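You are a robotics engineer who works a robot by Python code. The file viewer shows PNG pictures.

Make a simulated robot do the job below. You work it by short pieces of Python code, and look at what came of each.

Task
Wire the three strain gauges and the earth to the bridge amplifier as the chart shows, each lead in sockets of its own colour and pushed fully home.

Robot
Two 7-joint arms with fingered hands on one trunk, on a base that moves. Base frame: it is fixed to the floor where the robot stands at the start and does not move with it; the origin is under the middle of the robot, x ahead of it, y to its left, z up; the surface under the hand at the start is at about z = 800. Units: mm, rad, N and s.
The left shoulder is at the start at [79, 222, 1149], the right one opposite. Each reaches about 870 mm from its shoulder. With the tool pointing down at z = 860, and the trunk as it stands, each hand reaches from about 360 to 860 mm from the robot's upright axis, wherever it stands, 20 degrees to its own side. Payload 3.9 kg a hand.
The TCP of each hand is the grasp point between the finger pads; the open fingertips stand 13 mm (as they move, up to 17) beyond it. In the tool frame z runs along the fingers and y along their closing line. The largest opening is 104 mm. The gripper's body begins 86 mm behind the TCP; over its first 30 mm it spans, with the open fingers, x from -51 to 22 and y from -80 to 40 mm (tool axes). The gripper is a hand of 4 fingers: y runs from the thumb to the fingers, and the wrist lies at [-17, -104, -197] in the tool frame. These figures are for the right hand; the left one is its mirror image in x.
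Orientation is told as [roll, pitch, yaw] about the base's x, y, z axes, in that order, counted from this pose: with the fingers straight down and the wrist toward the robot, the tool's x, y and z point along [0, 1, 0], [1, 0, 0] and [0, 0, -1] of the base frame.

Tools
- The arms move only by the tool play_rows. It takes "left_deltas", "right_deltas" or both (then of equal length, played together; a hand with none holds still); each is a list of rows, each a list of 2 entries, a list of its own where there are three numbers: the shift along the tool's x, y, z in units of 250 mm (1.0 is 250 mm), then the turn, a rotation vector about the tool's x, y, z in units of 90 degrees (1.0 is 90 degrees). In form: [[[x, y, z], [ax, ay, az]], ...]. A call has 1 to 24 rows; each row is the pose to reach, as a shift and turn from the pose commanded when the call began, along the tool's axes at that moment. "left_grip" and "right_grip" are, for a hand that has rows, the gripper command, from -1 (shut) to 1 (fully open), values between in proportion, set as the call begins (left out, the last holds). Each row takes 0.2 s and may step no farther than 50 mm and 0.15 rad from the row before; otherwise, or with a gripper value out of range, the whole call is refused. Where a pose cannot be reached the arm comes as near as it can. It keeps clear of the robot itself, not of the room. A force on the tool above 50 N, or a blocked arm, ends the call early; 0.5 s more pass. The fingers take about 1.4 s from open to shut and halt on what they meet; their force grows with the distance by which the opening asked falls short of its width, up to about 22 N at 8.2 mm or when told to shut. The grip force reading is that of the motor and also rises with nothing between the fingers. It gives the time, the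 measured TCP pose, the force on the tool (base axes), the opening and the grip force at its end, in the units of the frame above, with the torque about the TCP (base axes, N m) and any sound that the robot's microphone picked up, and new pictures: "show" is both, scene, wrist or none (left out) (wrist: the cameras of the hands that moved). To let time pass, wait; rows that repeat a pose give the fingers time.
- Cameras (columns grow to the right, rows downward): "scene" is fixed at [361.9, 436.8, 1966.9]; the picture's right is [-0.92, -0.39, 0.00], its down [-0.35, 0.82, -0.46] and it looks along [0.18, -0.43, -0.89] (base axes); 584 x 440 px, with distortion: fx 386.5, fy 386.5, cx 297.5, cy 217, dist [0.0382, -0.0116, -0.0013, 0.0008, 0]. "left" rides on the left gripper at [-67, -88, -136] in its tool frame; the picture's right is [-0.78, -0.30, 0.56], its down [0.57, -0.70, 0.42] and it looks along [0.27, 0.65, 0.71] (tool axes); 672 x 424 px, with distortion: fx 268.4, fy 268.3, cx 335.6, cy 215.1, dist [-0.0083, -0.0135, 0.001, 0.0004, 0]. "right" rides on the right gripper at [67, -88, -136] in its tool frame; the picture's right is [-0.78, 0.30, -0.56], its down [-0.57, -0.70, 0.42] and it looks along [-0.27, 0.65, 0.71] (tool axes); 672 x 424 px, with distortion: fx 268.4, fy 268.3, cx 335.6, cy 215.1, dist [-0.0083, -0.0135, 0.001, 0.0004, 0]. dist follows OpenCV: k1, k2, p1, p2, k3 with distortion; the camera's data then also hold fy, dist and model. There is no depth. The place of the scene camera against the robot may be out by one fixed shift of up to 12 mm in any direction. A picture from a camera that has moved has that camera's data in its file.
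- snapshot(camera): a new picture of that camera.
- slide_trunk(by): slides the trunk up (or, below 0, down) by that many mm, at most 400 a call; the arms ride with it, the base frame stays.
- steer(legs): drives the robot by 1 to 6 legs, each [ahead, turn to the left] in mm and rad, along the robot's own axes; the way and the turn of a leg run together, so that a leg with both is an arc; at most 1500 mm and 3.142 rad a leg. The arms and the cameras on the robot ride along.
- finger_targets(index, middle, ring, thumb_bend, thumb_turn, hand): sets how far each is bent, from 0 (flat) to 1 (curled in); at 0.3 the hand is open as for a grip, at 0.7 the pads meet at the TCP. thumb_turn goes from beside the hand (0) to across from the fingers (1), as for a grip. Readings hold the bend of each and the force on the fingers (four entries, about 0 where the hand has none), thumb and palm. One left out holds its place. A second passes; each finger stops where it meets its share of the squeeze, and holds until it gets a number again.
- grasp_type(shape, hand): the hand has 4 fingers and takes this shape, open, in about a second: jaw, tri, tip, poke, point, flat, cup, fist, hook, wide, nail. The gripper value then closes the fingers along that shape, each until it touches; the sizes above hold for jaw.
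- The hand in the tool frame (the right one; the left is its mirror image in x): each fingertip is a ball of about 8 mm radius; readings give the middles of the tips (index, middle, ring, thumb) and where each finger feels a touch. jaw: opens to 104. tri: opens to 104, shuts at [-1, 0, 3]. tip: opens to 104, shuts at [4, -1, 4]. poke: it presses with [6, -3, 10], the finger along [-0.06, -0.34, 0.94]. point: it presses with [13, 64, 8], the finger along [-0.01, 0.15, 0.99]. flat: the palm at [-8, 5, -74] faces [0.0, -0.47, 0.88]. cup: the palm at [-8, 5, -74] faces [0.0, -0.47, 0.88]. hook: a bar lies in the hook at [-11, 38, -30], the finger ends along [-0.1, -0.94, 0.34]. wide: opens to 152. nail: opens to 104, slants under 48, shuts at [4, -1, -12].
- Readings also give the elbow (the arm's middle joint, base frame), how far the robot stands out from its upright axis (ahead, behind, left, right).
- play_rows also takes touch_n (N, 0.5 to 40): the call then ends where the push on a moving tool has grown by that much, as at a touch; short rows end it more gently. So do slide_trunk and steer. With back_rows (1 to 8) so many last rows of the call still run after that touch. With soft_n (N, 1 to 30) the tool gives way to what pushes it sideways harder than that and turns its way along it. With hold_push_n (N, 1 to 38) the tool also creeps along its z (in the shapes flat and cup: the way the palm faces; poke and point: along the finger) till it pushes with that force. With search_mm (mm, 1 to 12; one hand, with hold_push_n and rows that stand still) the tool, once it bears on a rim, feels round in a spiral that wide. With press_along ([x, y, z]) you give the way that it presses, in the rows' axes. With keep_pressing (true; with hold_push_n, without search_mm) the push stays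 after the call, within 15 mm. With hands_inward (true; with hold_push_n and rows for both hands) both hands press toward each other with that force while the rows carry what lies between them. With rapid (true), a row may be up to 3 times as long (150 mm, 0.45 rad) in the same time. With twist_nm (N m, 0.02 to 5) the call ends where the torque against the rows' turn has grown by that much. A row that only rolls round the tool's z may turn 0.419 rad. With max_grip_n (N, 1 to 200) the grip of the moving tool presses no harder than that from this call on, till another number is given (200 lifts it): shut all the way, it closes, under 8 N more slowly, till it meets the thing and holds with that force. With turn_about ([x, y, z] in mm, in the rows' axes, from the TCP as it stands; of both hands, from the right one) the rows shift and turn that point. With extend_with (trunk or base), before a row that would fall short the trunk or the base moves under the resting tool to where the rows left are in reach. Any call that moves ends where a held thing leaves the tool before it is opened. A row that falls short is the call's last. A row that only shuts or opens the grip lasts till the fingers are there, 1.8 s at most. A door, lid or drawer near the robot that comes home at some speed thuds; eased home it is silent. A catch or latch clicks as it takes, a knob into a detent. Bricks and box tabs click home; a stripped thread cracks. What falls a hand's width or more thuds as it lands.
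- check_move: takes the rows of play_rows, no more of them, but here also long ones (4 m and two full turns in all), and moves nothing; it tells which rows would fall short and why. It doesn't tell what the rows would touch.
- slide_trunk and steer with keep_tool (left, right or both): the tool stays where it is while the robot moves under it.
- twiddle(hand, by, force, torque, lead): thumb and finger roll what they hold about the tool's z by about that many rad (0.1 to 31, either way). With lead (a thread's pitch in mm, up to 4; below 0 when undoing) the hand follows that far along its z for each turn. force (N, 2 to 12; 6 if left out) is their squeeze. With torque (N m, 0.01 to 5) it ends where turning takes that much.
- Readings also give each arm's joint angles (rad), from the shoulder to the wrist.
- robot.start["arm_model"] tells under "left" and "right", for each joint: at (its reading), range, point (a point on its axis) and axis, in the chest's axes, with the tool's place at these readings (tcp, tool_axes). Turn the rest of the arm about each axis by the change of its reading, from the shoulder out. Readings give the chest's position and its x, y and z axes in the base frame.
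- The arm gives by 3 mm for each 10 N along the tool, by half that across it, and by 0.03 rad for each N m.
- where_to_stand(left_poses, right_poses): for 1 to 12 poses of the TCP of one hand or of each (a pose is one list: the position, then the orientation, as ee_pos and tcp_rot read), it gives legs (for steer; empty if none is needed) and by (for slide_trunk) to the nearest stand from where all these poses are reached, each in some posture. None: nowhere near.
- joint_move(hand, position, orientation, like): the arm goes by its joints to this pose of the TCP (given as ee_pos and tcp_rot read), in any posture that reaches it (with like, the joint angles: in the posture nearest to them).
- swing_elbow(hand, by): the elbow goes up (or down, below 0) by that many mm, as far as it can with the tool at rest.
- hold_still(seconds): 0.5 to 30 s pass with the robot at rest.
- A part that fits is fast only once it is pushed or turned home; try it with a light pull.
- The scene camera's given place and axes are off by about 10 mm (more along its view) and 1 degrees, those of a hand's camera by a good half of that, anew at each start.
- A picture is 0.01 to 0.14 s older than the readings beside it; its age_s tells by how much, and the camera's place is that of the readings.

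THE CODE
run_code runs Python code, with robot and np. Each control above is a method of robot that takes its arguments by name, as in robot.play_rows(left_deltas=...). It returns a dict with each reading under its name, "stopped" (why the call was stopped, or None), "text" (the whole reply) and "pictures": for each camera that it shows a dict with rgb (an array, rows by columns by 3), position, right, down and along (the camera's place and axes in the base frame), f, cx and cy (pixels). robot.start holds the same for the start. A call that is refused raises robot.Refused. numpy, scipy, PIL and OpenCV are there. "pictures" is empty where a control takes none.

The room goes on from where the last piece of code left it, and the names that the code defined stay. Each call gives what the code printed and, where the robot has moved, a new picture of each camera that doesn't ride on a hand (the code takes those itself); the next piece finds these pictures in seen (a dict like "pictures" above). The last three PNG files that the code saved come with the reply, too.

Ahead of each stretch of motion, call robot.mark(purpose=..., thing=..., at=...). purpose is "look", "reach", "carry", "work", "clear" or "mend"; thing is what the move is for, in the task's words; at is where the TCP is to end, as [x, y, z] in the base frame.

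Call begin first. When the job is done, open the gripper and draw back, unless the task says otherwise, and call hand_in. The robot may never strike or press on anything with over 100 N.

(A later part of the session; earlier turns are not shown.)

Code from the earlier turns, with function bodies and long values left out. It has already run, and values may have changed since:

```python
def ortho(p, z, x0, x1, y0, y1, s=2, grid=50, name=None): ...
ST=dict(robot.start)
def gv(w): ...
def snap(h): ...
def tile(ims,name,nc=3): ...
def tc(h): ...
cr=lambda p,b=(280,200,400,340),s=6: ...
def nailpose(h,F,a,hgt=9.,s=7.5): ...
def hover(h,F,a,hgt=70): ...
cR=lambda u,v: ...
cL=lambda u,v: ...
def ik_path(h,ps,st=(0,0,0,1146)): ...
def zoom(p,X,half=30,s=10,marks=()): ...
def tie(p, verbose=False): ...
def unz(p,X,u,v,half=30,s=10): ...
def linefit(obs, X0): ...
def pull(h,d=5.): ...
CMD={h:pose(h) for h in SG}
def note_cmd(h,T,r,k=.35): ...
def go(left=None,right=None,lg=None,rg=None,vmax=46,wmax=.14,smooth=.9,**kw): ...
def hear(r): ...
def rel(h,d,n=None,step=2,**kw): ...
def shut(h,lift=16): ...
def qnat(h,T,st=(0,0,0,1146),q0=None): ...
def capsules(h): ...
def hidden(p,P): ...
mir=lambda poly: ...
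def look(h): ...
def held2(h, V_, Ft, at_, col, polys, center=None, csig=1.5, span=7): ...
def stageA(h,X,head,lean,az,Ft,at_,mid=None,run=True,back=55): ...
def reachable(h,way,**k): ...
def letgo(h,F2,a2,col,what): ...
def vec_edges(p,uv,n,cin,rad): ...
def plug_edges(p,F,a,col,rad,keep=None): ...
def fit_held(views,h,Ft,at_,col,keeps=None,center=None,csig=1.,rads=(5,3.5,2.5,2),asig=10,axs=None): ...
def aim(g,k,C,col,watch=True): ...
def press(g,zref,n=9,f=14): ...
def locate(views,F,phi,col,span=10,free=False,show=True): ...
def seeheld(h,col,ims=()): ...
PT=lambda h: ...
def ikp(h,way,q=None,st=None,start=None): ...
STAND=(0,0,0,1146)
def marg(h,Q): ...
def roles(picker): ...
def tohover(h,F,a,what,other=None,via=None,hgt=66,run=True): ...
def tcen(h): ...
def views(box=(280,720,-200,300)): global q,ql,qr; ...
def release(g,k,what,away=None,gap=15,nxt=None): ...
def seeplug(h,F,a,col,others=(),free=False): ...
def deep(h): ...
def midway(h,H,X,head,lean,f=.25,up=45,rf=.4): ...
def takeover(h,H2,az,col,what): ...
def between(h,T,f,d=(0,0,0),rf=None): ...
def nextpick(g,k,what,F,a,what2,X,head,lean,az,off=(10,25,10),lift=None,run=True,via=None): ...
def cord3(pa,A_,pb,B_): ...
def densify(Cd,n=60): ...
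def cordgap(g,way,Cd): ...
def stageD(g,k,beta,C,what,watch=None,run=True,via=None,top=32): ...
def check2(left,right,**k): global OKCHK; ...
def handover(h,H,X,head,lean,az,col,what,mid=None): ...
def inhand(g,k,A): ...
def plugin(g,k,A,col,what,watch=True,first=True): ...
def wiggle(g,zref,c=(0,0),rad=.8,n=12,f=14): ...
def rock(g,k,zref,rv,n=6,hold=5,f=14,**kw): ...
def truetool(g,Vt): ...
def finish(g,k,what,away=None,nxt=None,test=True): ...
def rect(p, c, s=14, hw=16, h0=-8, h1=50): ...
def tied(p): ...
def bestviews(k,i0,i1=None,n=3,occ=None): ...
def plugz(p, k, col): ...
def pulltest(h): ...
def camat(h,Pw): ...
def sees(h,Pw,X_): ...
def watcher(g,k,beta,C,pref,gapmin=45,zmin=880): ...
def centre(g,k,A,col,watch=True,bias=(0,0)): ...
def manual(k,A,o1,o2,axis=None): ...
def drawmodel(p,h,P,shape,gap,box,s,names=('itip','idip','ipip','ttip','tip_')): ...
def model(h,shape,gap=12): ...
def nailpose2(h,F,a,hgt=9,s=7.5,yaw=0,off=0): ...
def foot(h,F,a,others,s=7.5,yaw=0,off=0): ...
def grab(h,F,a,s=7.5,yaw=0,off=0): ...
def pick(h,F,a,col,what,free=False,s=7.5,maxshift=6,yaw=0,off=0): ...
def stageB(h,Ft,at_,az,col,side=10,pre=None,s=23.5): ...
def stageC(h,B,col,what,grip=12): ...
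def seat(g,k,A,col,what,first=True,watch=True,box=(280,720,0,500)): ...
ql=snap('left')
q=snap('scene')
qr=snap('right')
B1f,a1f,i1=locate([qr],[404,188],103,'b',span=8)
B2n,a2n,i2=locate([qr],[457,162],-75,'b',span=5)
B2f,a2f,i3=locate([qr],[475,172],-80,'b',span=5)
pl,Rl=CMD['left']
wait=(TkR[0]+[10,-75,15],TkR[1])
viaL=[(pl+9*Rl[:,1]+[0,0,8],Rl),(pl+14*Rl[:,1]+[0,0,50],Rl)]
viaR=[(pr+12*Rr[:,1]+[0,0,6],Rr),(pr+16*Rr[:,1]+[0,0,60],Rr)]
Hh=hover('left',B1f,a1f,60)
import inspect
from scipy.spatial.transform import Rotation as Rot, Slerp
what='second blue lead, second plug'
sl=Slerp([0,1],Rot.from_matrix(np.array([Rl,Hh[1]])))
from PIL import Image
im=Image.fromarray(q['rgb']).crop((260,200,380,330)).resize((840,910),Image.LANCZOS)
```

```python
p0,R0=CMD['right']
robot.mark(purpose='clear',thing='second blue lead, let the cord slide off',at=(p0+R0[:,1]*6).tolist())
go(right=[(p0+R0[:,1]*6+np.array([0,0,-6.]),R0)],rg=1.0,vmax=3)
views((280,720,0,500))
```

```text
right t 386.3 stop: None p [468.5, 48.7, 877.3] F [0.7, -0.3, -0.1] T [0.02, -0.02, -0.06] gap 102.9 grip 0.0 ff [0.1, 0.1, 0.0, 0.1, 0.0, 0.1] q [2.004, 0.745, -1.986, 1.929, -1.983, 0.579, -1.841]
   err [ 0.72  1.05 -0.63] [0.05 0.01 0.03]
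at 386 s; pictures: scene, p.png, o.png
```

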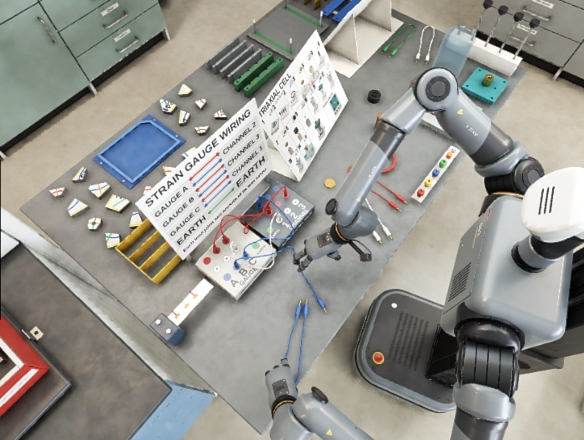

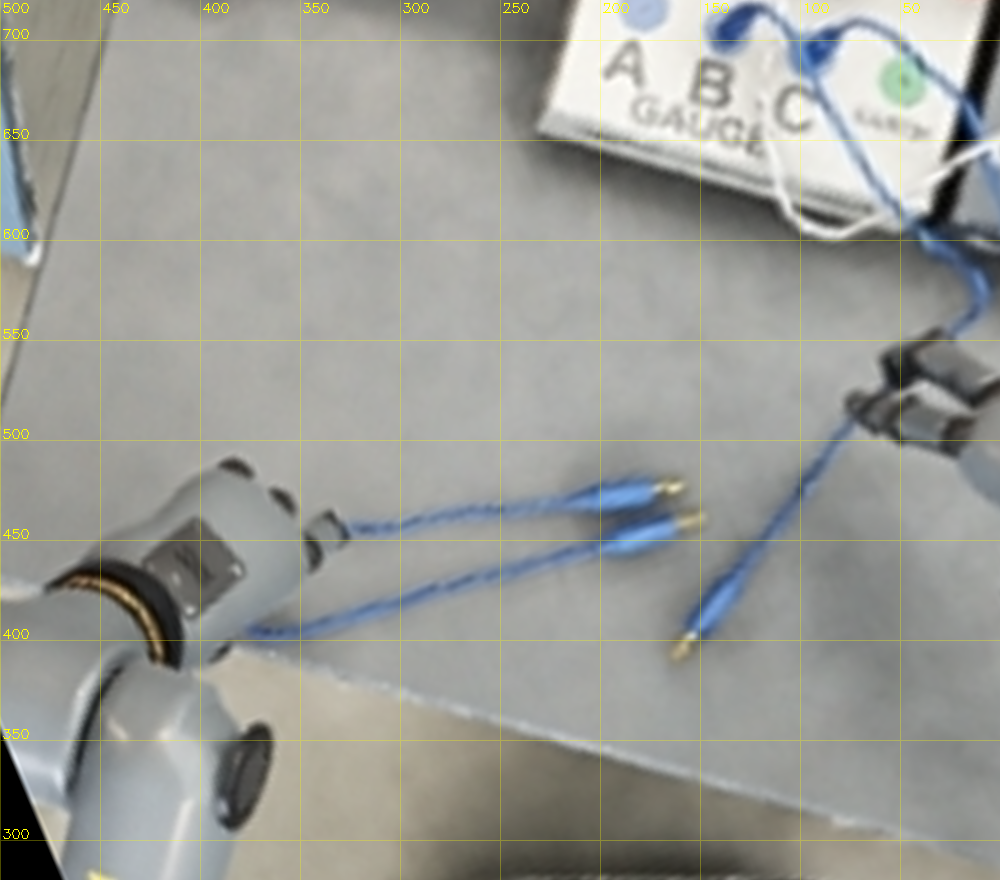

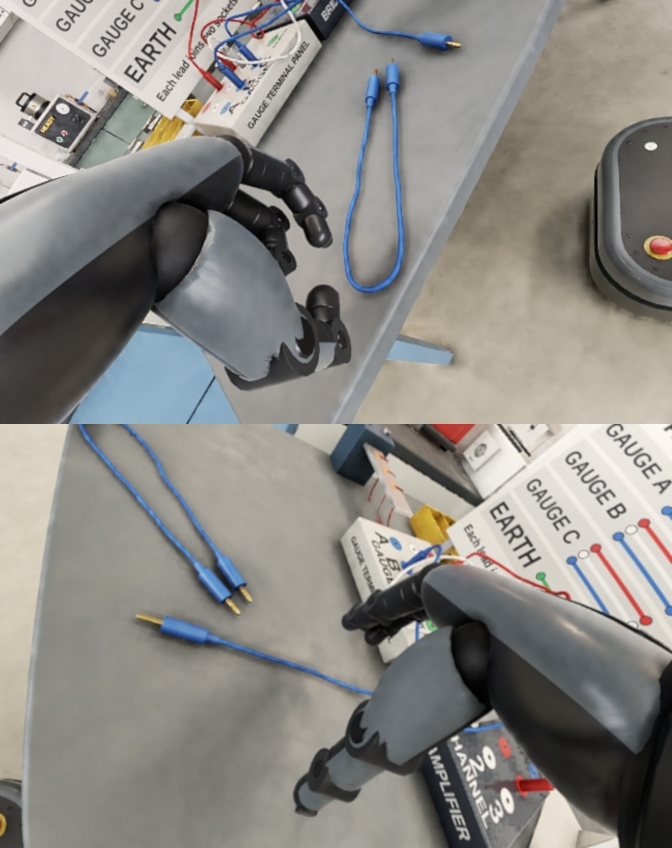

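```python
F0=np.array([404,154,B1f[2]]); ph=np.deg2rad(143); a0=np.array([np.cos(ph),np.sin(ph),0])
print(B1f,a1f)
r=seeplug('right',F0,a0,'b')
print(r)
```

```text
[405.42 187.19 805.17] [-0.21  0.98  0.  ]
plug [405.65 152.67 805.17] phi 143.2 tilt -0.0 q 0.75
footprint []
(array([405.65, 152.67, 805.17]), array([-0.8,  0.6,  0. ]))
at 386 s; pictures: o.png
```

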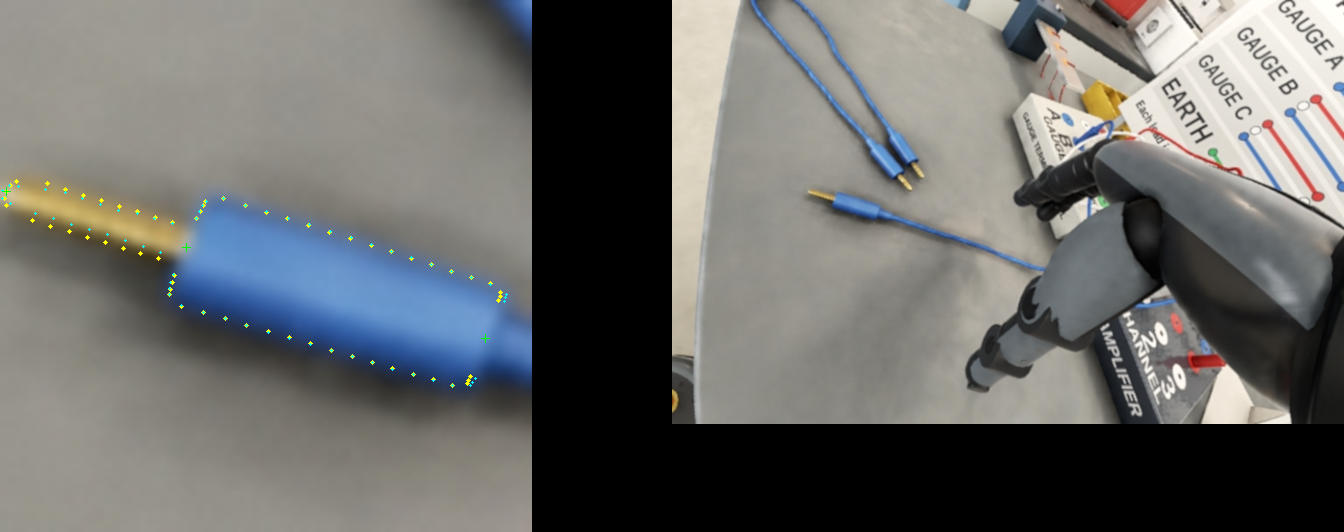

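```python
B1f,a1f=r
print(B2n,B2f)
others=[(B2n,a2n),(B2f,a2f)] if 'a2n' in globals() else None
print(others)
for yaw in (0,-10,-20,10):
  for off in (0,-3,-5):
    try: print(yaw,off,foot('left',B1f,a1f,others,yaw=yaw,off=off))
    except Exception as e: print(e)
Hh=hover('left',B1f,a1f,60); Tp=nailpose('left',B1f,a1f)
print(Hh,Tp)
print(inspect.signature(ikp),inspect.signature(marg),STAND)
sl=Slerp([0,1],Rot.from_matrix(np.array([CMD['left'][1],Hh[1]])))
for via in [[(np.array([480,300,870.]), sl(.5).as_matrix())],[(np.array([480,250,870.]), sl(.7).as_matrix())]]:
    r2=tohover('left',B1f,a1f,what,via=via,other=[wait],hgt=60,run=False); print(OKCHK)
```

```text
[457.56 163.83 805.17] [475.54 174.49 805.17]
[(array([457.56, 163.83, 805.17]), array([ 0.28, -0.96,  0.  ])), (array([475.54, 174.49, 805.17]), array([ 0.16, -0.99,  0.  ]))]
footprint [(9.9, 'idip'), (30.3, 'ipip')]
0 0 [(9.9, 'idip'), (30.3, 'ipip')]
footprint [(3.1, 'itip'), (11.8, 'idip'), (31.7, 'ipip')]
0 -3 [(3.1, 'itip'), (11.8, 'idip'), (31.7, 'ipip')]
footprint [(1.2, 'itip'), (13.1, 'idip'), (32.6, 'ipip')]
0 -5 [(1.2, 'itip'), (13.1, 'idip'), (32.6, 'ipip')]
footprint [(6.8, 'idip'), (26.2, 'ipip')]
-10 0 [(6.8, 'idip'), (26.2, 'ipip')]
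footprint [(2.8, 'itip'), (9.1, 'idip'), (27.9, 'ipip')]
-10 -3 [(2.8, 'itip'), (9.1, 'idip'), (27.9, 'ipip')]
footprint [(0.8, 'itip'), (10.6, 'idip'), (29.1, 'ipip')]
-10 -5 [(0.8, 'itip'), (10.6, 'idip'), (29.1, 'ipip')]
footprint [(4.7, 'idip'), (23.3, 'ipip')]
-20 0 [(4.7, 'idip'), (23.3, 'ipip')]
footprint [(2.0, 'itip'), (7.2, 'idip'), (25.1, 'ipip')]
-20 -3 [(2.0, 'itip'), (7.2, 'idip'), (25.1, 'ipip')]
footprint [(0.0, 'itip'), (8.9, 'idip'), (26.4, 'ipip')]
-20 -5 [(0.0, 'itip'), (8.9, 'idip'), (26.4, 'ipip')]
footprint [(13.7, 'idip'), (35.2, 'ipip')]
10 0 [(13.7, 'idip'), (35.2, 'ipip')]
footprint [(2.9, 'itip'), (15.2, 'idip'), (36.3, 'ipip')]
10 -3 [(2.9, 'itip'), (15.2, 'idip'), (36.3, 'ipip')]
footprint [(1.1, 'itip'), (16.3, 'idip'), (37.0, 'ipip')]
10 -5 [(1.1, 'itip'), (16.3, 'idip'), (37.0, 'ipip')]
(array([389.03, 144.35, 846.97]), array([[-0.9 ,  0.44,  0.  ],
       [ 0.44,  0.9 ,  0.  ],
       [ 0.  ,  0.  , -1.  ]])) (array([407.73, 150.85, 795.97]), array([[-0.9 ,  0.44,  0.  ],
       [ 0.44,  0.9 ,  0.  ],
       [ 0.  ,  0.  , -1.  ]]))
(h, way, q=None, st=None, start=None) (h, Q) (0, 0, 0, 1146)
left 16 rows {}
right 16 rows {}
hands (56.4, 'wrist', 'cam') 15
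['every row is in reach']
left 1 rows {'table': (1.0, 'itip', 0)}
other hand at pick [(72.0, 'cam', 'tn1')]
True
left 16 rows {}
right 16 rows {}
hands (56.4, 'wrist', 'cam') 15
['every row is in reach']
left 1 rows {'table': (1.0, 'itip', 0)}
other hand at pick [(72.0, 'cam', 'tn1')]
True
at 386 s; pictures: scene
```

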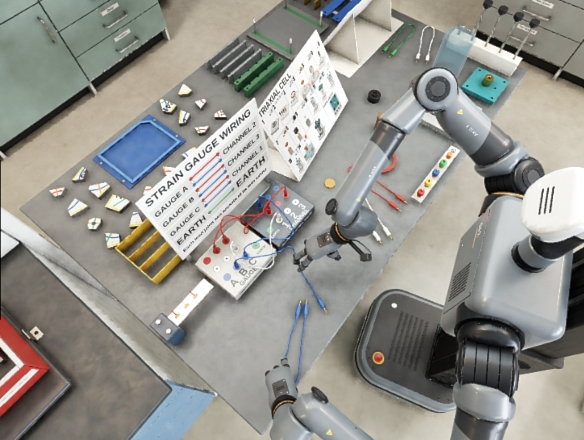

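```python
wait2=(wait[0]+np.array([10,-25,-5.]),wait[1])
via=[(np.array([470,270,868.]), sl(.55).as_matrix())]
r2=tohover('left',B1f,a1f,what,via=via,other=[wait2],hgt=60,run=False)
ok1=OKCHK
r2=tohover('left',B1f,a1f,what,via=None,other=[wait2],hgt=60,run=False)
print('straight',OKCHK)
useVia=None if OKCHK else via
check2(left=(useVia or [])+[Hh,Tp])
print(OKCHK)
if OKCHK:
    tohover('left',B1f,a1f,what,via=useVia,other=[wait2],hgt=60)
    r=seeplug('left',B1f,a1f,'b',others)
```

```text
left 16 rows {}
right 16 rows {}
hands (79.7, 'wrist', 'cam') 15
['every row is in reach']
left 1 rows {'table': (1.0, 'itip', 0)}
other hand at pick [(92.9, 'cam', 'tn1')]
left 16 rows {}
right 16 rows {}
hands (79.7, 'wrist', 'cam') 15
["left hand would fall short: row 16 (row 16: the arm would meet the robot's body; short by 4.0 mm and 0.035 rad; the last pose is in reach with the trunk moved by 100.0 mm; with extend_with the robot looks for a place from which the rows are in reach)"]
left 1 rows {'table': (1.0, 'itip', 0)}
other hand at pick [(92.9, 'cam', 'tn1')]
straight False
Traceback (most recent call last):
  File "code196", line 8, in <module>
    check2(left=(useVia or [])+[Hh,Tp])
    ~~~~~~^^^^^^^^^^^^^^^^^^^^^^^^^^^^^
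TypeError: check2() missing 1 required positional argument: 'right'
at 386 s; pictures: scene
```

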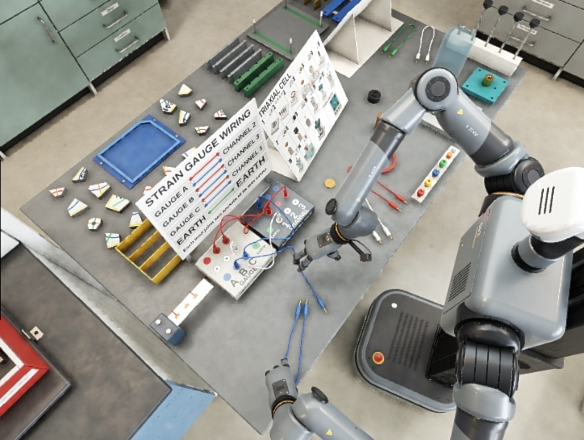

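```python
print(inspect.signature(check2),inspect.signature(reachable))
for via in [[(np.array([470,270,868.]), sl(.55).as_matrix())],[(np.array([480,300,870.]), sl(.5).as_matrix())],[(np.array([480,220,860.]), sl(.85).as_matrix())]]:
    check2(via+[Hh,Tp,(Tp[0]+np.array([0,0,50.]),Tp[1])],[wait2]); print(OKCHK)
    try:
        Q=ikp('left',via+[Hh,Tp]); print(Q if not isinstance(Q,tuple) else [np.round(np.array(x)[-1] if np.ndim(x)>1 else x,2) for x in Q])
    except Exception as e: print('E',e)
```

```text
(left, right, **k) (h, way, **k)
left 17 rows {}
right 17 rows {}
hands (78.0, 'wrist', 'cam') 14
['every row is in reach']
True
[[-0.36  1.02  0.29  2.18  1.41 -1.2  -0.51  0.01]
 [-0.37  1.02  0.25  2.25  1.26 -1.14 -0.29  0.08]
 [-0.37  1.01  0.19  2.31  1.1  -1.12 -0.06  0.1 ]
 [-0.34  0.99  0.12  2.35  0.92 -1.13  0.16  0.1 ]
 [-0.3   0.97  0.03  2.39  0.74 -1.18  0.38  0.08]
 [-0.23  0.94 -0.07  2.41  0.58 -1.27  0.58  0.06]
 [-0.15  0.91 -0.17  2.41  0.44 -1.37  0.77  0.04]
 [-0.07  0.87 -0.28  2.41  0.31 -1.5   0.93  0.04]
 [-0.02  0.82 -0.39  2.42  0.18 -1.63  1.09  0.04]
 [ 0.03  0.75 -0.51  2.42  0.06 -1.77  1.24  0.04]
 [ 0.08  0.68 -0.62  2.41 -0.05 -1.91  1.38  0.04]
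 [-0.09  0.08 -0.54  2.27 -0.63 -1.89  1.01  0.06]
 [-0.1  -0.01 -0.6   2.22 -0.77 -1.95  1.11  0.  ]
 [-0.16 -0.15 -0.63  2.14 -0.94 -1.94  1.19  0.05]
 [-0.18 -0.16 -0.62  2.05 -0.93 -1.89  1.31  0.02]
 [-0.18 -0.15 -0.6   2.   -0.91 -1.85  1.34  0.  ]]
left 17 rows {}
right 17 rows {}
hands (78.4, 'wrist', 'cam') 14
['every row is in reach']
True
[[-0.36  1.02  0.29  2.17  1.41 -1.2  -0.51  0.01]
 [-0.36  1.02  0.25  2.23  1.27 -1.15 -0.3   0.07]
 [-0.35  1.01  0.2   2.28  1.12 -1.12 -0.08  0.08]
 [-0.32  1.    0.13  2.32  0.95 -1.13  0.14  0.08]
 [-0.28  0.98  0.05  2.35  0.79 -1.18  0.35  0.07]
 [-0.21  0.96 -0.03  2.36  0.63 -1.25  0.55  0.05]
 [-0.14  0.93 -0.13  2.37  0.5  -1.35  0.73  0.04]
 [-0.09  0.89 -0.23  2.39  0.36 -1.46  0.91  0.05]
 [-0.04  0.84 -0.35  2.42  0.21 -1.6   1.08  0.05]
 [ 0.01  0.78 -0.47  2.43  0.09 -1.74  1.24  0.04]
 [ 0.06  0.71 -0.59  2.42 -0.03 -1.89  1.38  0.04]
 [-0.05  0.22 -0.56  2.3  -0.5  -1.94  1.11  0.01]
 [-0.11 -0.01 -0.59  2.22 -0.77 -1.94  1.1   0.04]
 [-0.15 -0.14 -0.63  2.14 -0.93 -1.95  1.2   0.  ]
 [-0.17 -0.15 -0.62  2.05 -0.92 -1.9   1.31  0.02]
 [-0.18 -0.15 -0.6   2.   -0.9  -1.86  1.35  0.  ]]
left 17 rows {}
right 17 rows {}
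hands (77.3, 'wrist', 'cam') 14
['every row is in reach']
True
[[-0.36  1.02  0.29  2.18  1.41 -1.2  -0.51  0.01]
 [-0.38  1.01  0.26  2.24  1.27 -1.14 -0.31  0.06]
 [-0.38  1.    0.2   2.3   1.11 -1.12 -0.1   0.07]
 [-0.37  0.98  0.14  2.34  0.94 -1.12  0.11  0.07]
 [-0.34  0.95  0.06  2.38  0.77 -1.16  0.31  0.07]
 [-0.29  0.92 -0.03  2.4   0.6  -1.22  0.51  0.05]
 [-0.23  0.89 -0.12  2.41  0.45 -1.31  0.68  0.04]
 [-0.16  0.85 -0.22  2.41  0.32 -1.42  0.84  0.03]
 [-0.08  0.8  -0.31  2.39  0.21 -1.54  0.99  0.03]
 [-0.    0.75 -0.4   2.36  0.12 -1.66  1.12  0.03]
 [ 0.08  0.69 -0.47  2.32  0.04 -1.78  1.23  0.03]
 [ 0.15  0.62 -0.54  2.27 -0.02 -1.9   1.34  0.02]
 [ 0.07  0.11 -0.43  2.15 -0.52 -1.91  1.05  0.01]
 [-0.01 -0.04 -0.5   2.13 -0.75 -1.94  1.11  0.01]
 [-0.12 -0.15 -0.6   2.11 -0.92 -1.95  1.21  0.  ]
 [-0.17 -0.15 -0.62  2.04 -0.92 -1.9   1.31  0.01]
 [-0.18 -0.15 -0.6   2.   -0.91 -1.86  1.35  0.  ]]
at 386 s; pictures: scene
```

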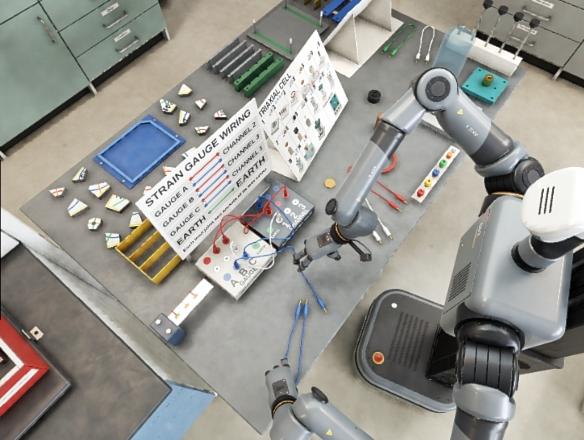

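```python
via=[(np.array([480,220,860.]), sl(.85).as_matrix())]
tohover('left',B1f,a1f,what,via=via,other=[wait2],hgt=54,run=False)
if OKCHK:
    tohover('left',B1f,a1f,what,via=via,other=[wait2],hgt=54)
    r=seeplug('left',B1f,a1f,'b',others)
    print(ST['chest position'])
```

```text
left 16 rows {}
right 16 rows {}
hands (81.7, 'wrist', 'cam') 15
['every row is in reach']
left 1 rows {'table': (1.0, 'itip', 0)}
other hand at pick [(92.9, 'cam', 'tn1')]
left 16 rows {}
right 16 rows {}
hands (81.7, 'wrist', 'cam') 15
['every row is in reach']
left 1 rows {'table': (1.0, 'itip', 0)}
other hand at pick [(92.9, 'cam', 'tn1')]
left t 390.5 stop: None p [390.5, 144.1, 841.5] F [-0.9, -1.0, -0.2] T [0.02, -0.02, -0.01] gap 23.9 grip 0.2 ff [0.0, 0.1, 0.0, 0.1, 0.0, 0.1] q [1.119, 0.983, -1.536, 2.477, 0.92, -2.014, 2.857]
   err [ 1.47 -0.25  0.53] [-0.18 -0.23 -0.3 ]
right t 390.5 stop: None p [528.3, -38.0, 985.3] F [0.8, -0.7, 0.1] T [-0.01, 0.0, 0.04] gap 26.8 grip 0.1 ff [0.0, 0.0, 0.1, 0.0, 0.1, 0.0] q [1.976, 1.335, -1.995, 2.091, -2.224, 0.215, -1.744]
   err [ 1.28 -0.9   1.26] [0.1  0.19 0.24]
plug [405.06 152.63 805.17] phi 142.8 tilt -0.0 q 0.69
footprint [(10.3, 'idip'), (30.6, 'ipip')]
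[0.4, -0.1, 1143.4]
at 390 s; pictures: scene, o.png
```

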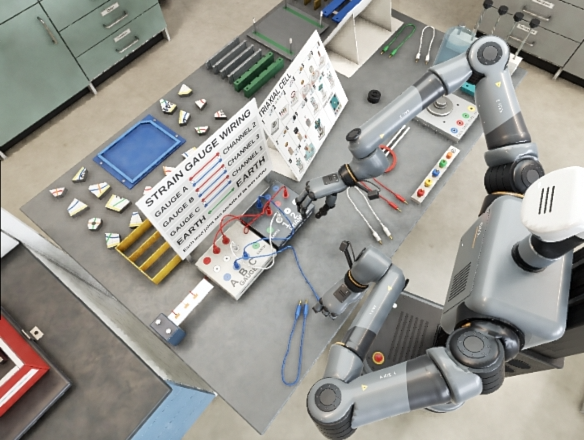

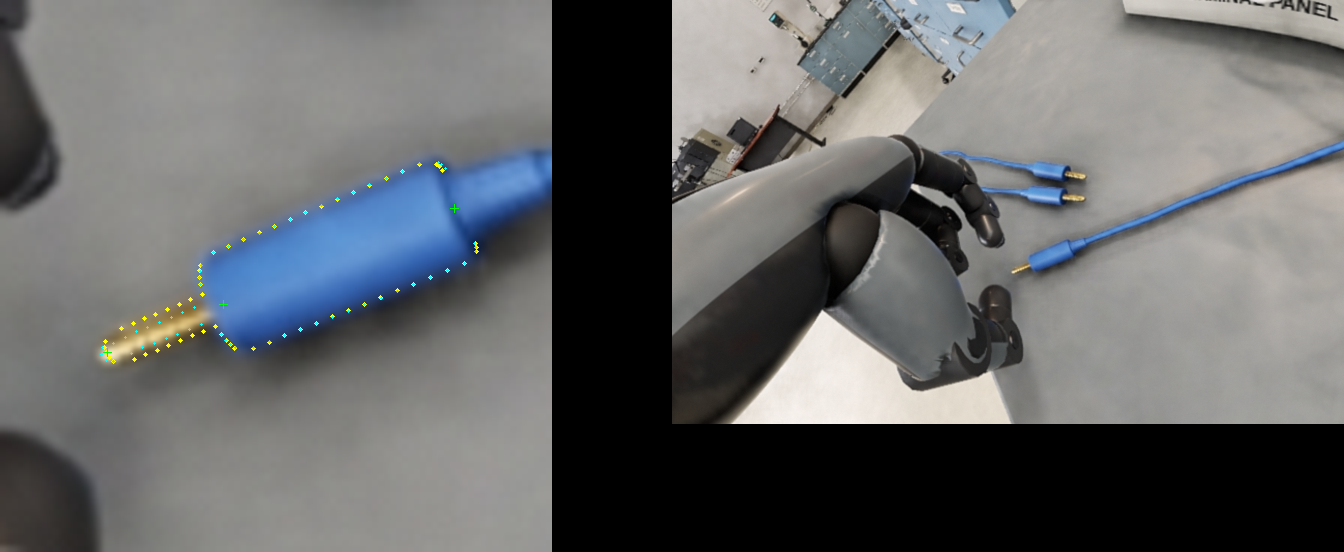

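```python
B1f,a1f=r
Tp=nailpose('left',B1f,a1f)
print(reachable('left',[Tp,(Tp[0]+np.array([0,0,30.]),Tp[1])]))
print([ (j['range']) for j in robot.start['arm_model']['left']['joints']] if 'joints' in robot.start['arm_model']['left'] else robot.start['arm_model']['left'].keys())
```

```text
True
dict_keys(['at', 'range', 'point', 'axis', 'slides', 'tcp', 'tool_axes'])
at 390 s; pictures: scene
```

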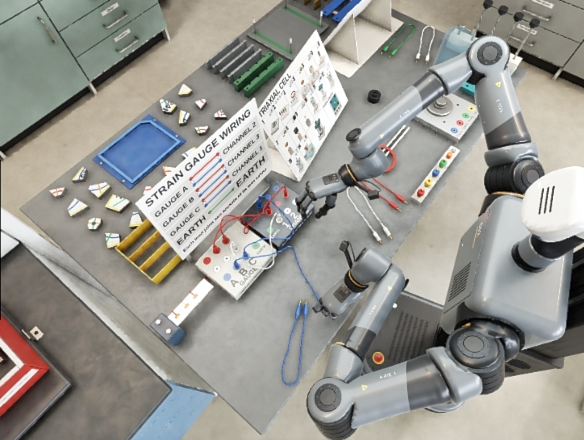

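```python
print(robot.start['arm_model']['left']['range'])
H=pick('left',B1f,a1f,'b',what,off=0)
print(H, deep('left'))
```

```text
[[-1.15192, 2.96706], [-0.40143, 2.56563], [-2.56563, 2.56563], [0.03491, 2.51327], [-2.86234, 2.86234], [-2.00713, 2.00713], [-3.00197, 3.00197]]
plug [405.07 152.6  805.17] phi 142.8 tilt -0.0 q 0.7
left t 391.3 stop: None p [406.3, 150.2, 808.3] F [-0.6, 0.1, -0.5] T [0.01, -0.03, 0.02] gap 23.9 grip 0.1 ff [0.1, 0.1, 0.0, 0.0, 0.1, 0.0] q [1.107, 0.974, -1.606, 2.386, 0.845, -1.927, 2.815]
   err [-0.84 -0.57  0.33] [-0.15  0.08 -0.11]
left t 393.1 stop: stopped in row 6 (left hand): the force on the tool changed by as much as was asked; the commanded pose now lies on the row's line, as far along as the tool got p [408.2, 150.5, 795.8] F [0.3, 0.5, 1.6] T [0.0, 0.0, -0.01] gap 24.0 grip 0.1 ff [1.2, 0.0, 0.0, 0.0, 0.0, 0.0] q [1.087, 0.962, -1.627, 2.358, 0.806, -1.908, 2.813]
  !! ["stopped in row 6 (left hand): the force on the tool changed by as much as was asked; the commanded pose now lies on the row's line, as far along as the tool got"]
left bend [0.72, 0.93, 0.95, 0.5, 1.0] ff [1.2, 0.0, 0.0, 0.0, 0.0, 0.0] tips [-9.2, 19.0, -11.9] [-1.0, -19.5, -14.4] touch [[-10.7, 17.4, -3.5], None, None, None] gap 24.0 F [-0.2, -0.05, 0.08]
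(array([424.86, 163.5 , 807.66]), array([400.45, 132.63, 810.26])) aim [411.05 148.07 805.17]
tips above table 9.8
left t 395.1 stop: None p [408.4, 150.4, 795.5] F [-0.1, -0.4, 2.8] T [-0.02, -0.01, 0.04] gap 7.4 grip 5.0 ff [4.7, 0.0, 0.0, 0.0, 6.5, 0.1] q [1.087, 0.962, -1.627, 2.358, 0.806, -1.906, 2.813]
left bend [0.75, 0.99, 1.0, 0.5, 1.0] ff [4.7, 0.0, 0.0, 0.0, 6.5, 0.1] tips [-7.7, 8.1, -12.4] [-0.7, -15.3, -13.9] touch [[-6.8, 2.8, -11.2], None, None, [-2.6, -8.8, -10.0]] gap 7.4 F [0.05, 0.13, 3.08]
left t 396.0 stop: None p [406.9, 151.7, 809.5] F [0.0, 0.0, -0.5] T [0.02, 0.01, 0.0] gap 7.1 grip 4.8 ff [3.9, 0.0, 0.0, 0.0, 4.1, 0.1] q [1.098, 0.983, -1.595, 2.389, 0.838, -1.929, 2.806]
left bend [0.75, 1.0, 1.0, 0.5, 1.0] ff [3.9, 0.0, 0.0, 0.0, 4.1, 0.1] tips [-7.7, 8.1, -12.4] [0.1, -14.8, -12.7] touch [[-7.2, 3.3, -11.2], None, None, [-1.6, -7.9, -12.0]] gap 7.1 F [0.05, 0.13, 3.08]
held F [  2.22   0.45 -11.11] a [ 0.97  0.22 -0.06] tip [ 18.76   4.23 -12.09] theta -3.4 side 12.8 grip s 6.9
touch z -11.6
(array([  2.22,   0.45, -11.11]), array([ 0.97,  0.22, -0.06])) True
at 396 s; pictures: scene, o.png
```

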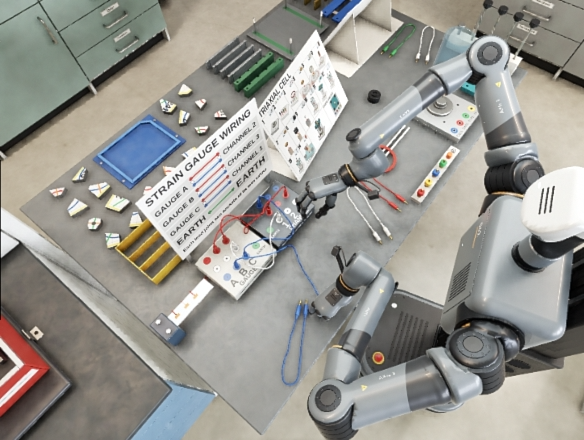

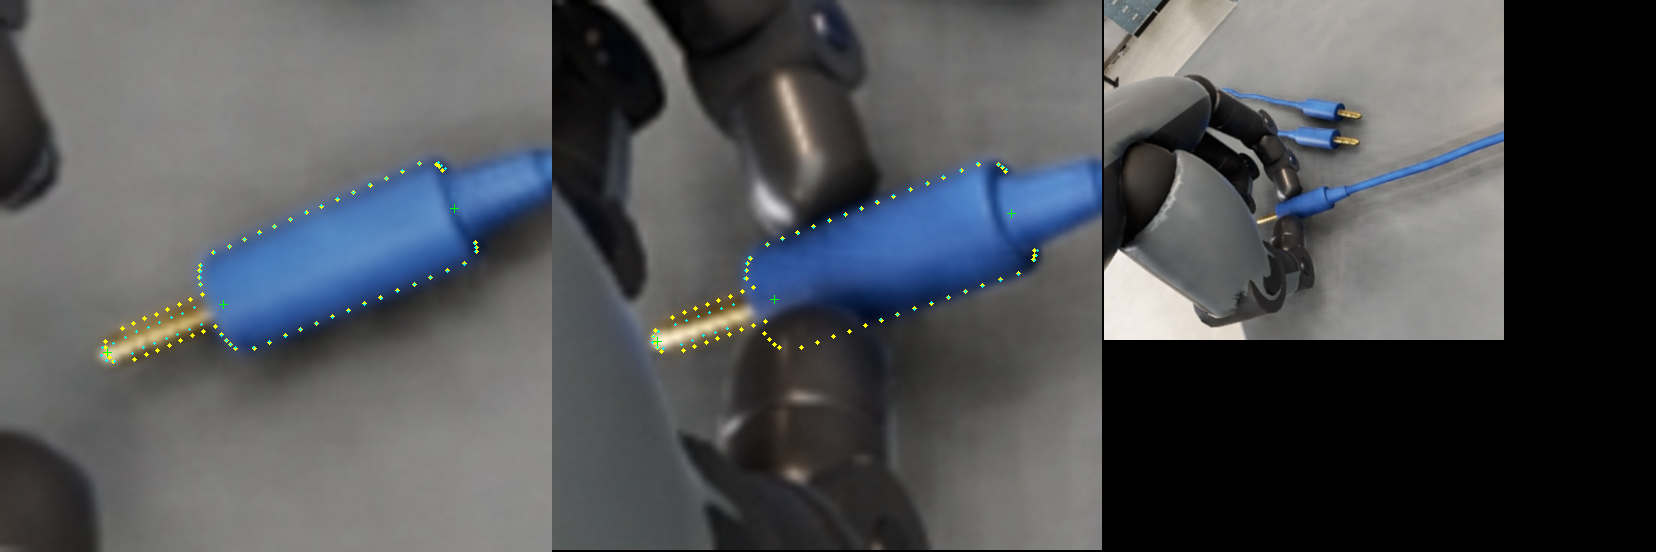

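```python
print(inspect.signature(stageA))
for X_ in ([505,100,900],[505,130,895]):
    stageA('left',*H,X_,-3,20,34,run=False); print(X_,OKCHK)
```

```text
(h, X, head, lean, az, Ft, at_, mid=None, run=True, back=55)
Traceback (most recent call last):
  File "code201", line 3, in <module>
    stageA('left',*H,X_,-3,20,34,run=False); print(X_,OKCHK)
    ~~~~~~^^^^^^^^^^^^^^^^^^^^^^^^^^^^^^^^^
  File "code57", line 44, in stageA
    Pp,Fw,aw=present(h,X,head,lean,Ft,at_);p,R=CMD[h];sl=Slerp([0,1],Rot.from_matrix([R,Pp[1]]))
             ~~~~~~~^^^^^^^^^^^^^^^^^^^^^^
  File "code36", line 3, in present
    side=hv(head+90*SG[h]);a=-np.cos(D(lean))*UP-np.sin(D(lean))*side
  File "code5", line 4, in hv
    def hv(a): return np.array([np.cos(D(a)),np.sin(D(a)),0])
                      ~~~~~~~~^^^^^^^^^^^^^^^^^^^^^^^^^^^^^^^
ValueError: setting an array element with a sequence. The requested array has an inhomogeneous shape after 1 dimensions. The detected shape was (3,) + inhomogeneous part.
at 396 s; pictures: none, as the robot has not moved
```

```python
for X_ in ([505,100,900],[505,130,895]):
    stageA('left',X_,-3,20,34,*H,run=False); print(X_,OKCHK)
```

```text
left 14 rows {'table': (24.8, 'itip', 0)}
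right 14 rows {}
hands (51.0, 'tip_', 'tn1') 13
['every row is in reach']
[505, 100, 900] True
left 14 rows {'table': (24.8, 'itip', 0)}
right 14 rows {}
hands (51.0, 'tip_', 'tn1') 13
['every row is in reach']
[505, 130, 895] True
at 396 s; pictures: scene
```

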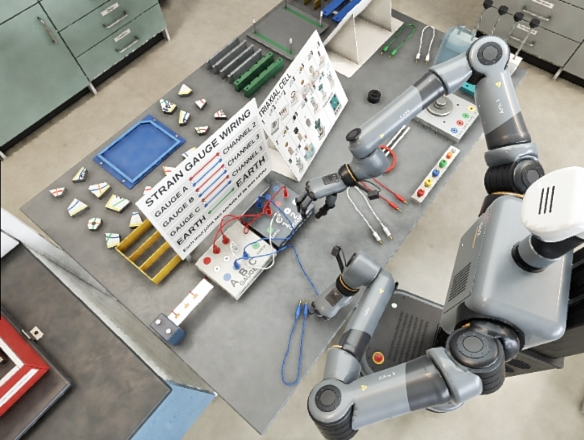

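```python
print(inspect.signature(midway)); 
import dis,io
def src(f):
    s=io.StringIO(); dis.dis(f,file=s,depth=0)
    out=[]
    for l in s.getvalue().split('\n'):
        t=l.split()
        if '(' in l and any(k in l for k in('LOAD_','STORE_','BINARY_OP','COMPARE')): out.append(l[l.index('(')+1:-1].replace(' + NULL','').replace(' + NULL|self',''))
        elif 'CALL' in l: out.append('()')
        elif 'JUMP' in l: out.append('J')
    print(' '.join(out))
src(midway); src(stageA)
```

```text
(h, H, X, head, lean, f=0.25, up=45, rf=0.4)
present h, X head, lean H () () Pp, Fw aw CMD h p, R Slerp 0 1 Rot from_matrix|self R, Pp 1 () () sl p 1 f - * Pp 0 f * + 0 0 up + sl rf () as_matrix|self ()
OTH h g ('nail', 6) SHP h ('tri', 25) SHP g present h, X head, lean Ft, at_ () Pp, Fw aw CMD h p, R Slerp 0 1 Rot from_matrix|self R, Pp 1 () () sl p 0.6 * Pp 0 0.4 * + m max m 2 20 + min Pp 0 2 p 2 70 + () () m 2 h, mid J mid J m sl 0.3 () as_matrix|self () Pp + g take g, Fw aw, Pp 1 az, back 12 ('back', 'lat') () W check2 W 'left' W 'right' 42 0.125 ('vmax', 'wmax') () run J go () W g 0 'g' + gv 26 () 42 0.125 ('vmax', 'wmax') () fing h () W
at 396 s; pictures: none, as the robot has not moved
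```

```python
X=[500,115,900]
m=midway('left',H,X,-3,20,f=0.22,up=40,rf=0.35)
stageA('left',X,-3,20,34,*H,mid=[m],run=False); print(OKCHK)
if OKCHK:
    H2=handover('left',H,X,-3,20,34,'b',what,mid=[m]); print(H2)
```

```text
Traceback (most recent call last):
  File "code118", line 4, in check2
    n=max(len(sample([pose(h)]+w,**k)) for h,w in (('left',left),('right',right)))
  File "code118", line 4, in <genexpr>
    n=max(len(sample([pose(h)]+w,**k)) for h,w in (('left',left),('right',right)))
              ~~~~~~^^^^^^^^^^^^^^^^^
  File "code8", line 26, in sample
    P,Rs=dense(way,smooth)
         ~~~~~^^^^^^^^^^^^
  File "code8", line 14, in dense
    for (p0,R0_),(p1,R1_) in zip(way[:-1],way[1:]):
                 ^^^^^^^^
ValueError: not enough values to unpack (expected 2, got 1)
at 396 s; pictures: none, as the robot has not moved
```

```python
stageA('left',X,-3,20,34,*H,mid=m,run=False); print(OKCHK)
if OKCHK:
    H2=handover('left',H,X,-3,20,34,'b',what,mid=m); print(H2)
```

```text
left 14 rows {'table': (22.0, 'itip', 0)}
right 14 rows {}
hands (51.0, 'tip_', 'tn1') 13
['every row is in reach']
True
left 14 rows {'table': (22.0, 'itip', 0)}
right 14 rows {}
hands (51.0, 'tip_', 'tn1') 13
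['every row is in reach']
left t 399.5 stop: None p [498.5, 104.9, 896.6] F [-0.1, 1.1, -0.2] T [0.03, 0.01, 0.0] gap 7.0 grip 5.3 ff [3.4, 0.0, 0.0, 0.0, 3.5, 0.0] q [-0.115, 0.454, -0.087, 2.21, 1.183, -0.995, 0.895]
   err [-0.96  1.18 -2.38] [ 0.04  0.29 -0.13]
right t 399.5 stop: None p [502.3, 76.9, 974.1] F [-0.6, 0.1, -0.2] T [0.0, 0.01, -0.01] gap 26.8 grip 0.1 ff [0.0, 0.1, 0.1, 0.0, 0.1, 0.1] q [1.765, 1.018, -1.634, 2.091, -2.436, 0.611, -1.452]
   err [ 0.41 -0.95  0.08] [-0.03  0.06  0.02]
left bend [0.75, 1.0, 1.0, 0.5, 1.0] ff [3.4, 0.0, 0.0, 0.0, 3.5, 0.0] tips [-7.7, 8.1, -12.4] [-0.1, -14.1, -12.8] touch [[-5.8, 2.8, -10.7], None, None, [-2.3, -7.4, -12.5]] gap 7.0 F [0.05, 0.13, 3.08]

held F [  1.91  -1.74 -10.1 ] a [ 0.97  0.23 -0.07] tip [ 18.41   2.19 -11.21] theta -3.9 side 13.4 grip s None
plug axis [ 0.02  0.35 -0.94]
(array([  1.91,  -1.74, -10.1 ]), array([ 0.97,  0.23, -0.07]))
at 399 s; pictures: scene, p.png
```

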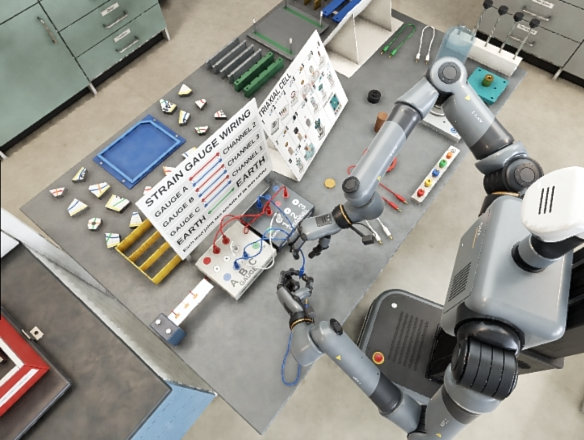

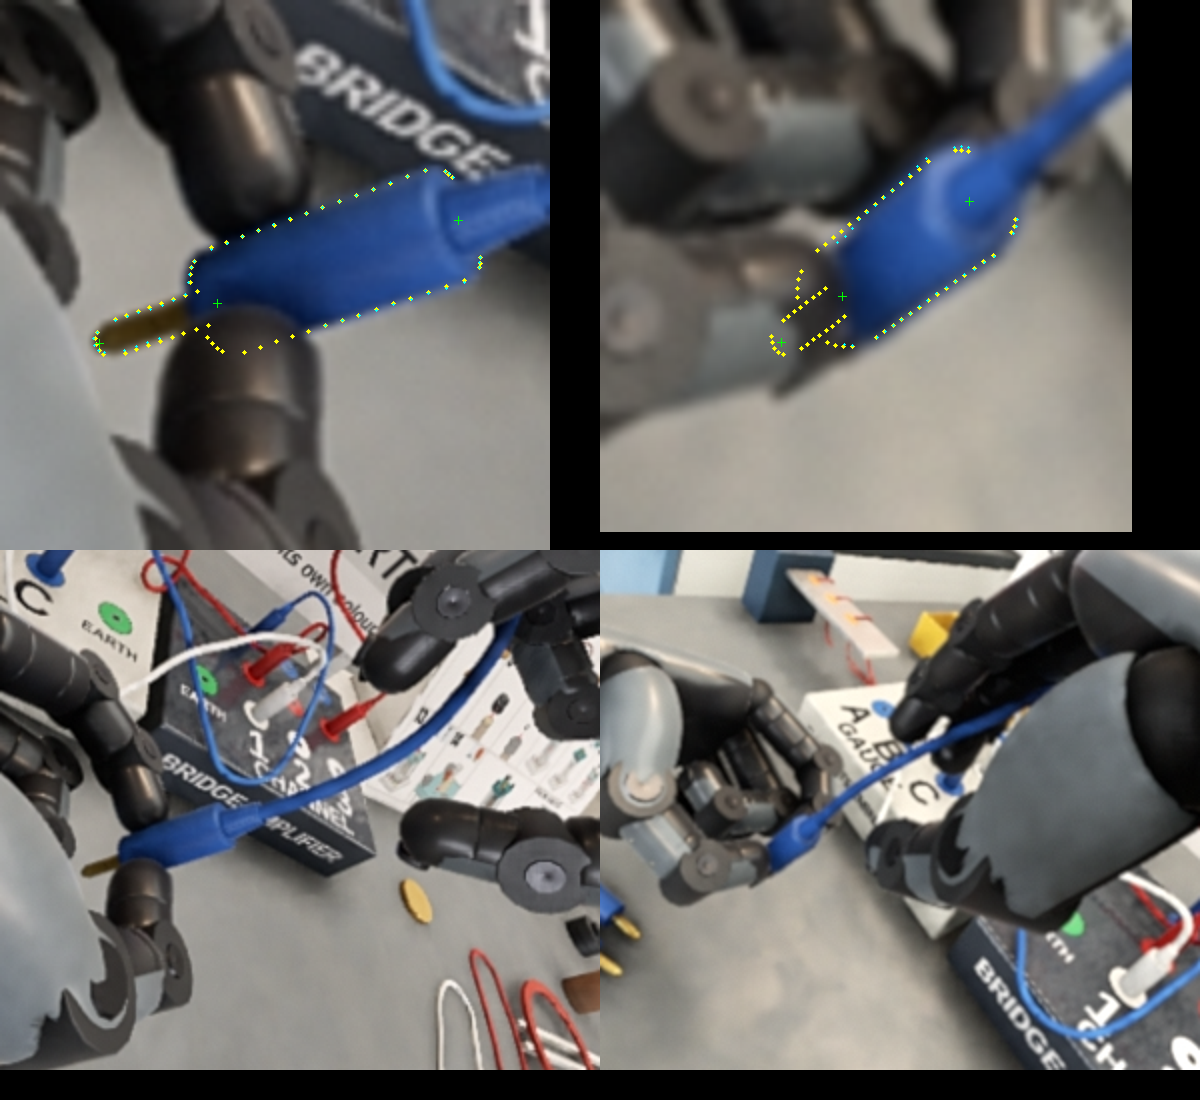

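```python
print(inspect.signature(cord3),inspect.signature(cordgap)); src(cord3); src(cordgap)
views((400,760,-150,250))
Image.fromarray(np.vstack([np.array(Image.fromarray(ql['rgb']).resize((1344,848),Image.LANCZOS)),np.array(Image.fromarray(qr['rgb']).resize((1344,848),Image.LANCZOS))])).save('o.png')
Image.fromarray(q['rgb']).crop((220,190,360,320)).resize((980,910),Image.LANCZOS).save('p.png')
```

```text
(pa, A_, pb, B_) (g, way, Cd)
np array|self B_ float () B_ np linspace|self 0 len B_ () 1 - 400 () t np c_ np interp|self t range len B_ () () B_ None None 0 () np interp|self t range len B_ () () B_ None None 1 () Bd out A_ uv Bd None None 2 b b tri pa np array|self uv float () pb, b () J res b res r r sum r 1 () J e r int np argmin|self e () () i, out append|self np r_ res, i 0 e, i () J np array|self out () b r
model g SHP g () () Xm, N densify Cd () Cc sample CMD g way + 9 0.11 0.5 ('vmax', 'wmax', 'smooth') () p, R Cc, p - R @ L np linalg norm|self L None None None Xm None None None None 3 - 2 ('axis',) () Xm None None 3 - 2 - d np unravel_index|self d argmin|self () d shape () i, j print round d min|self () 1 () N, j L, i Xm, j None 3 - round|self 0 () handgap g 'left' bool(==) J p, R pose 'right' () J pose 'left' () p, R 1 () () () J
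at 399 s; pictures: o.png, p.png
```

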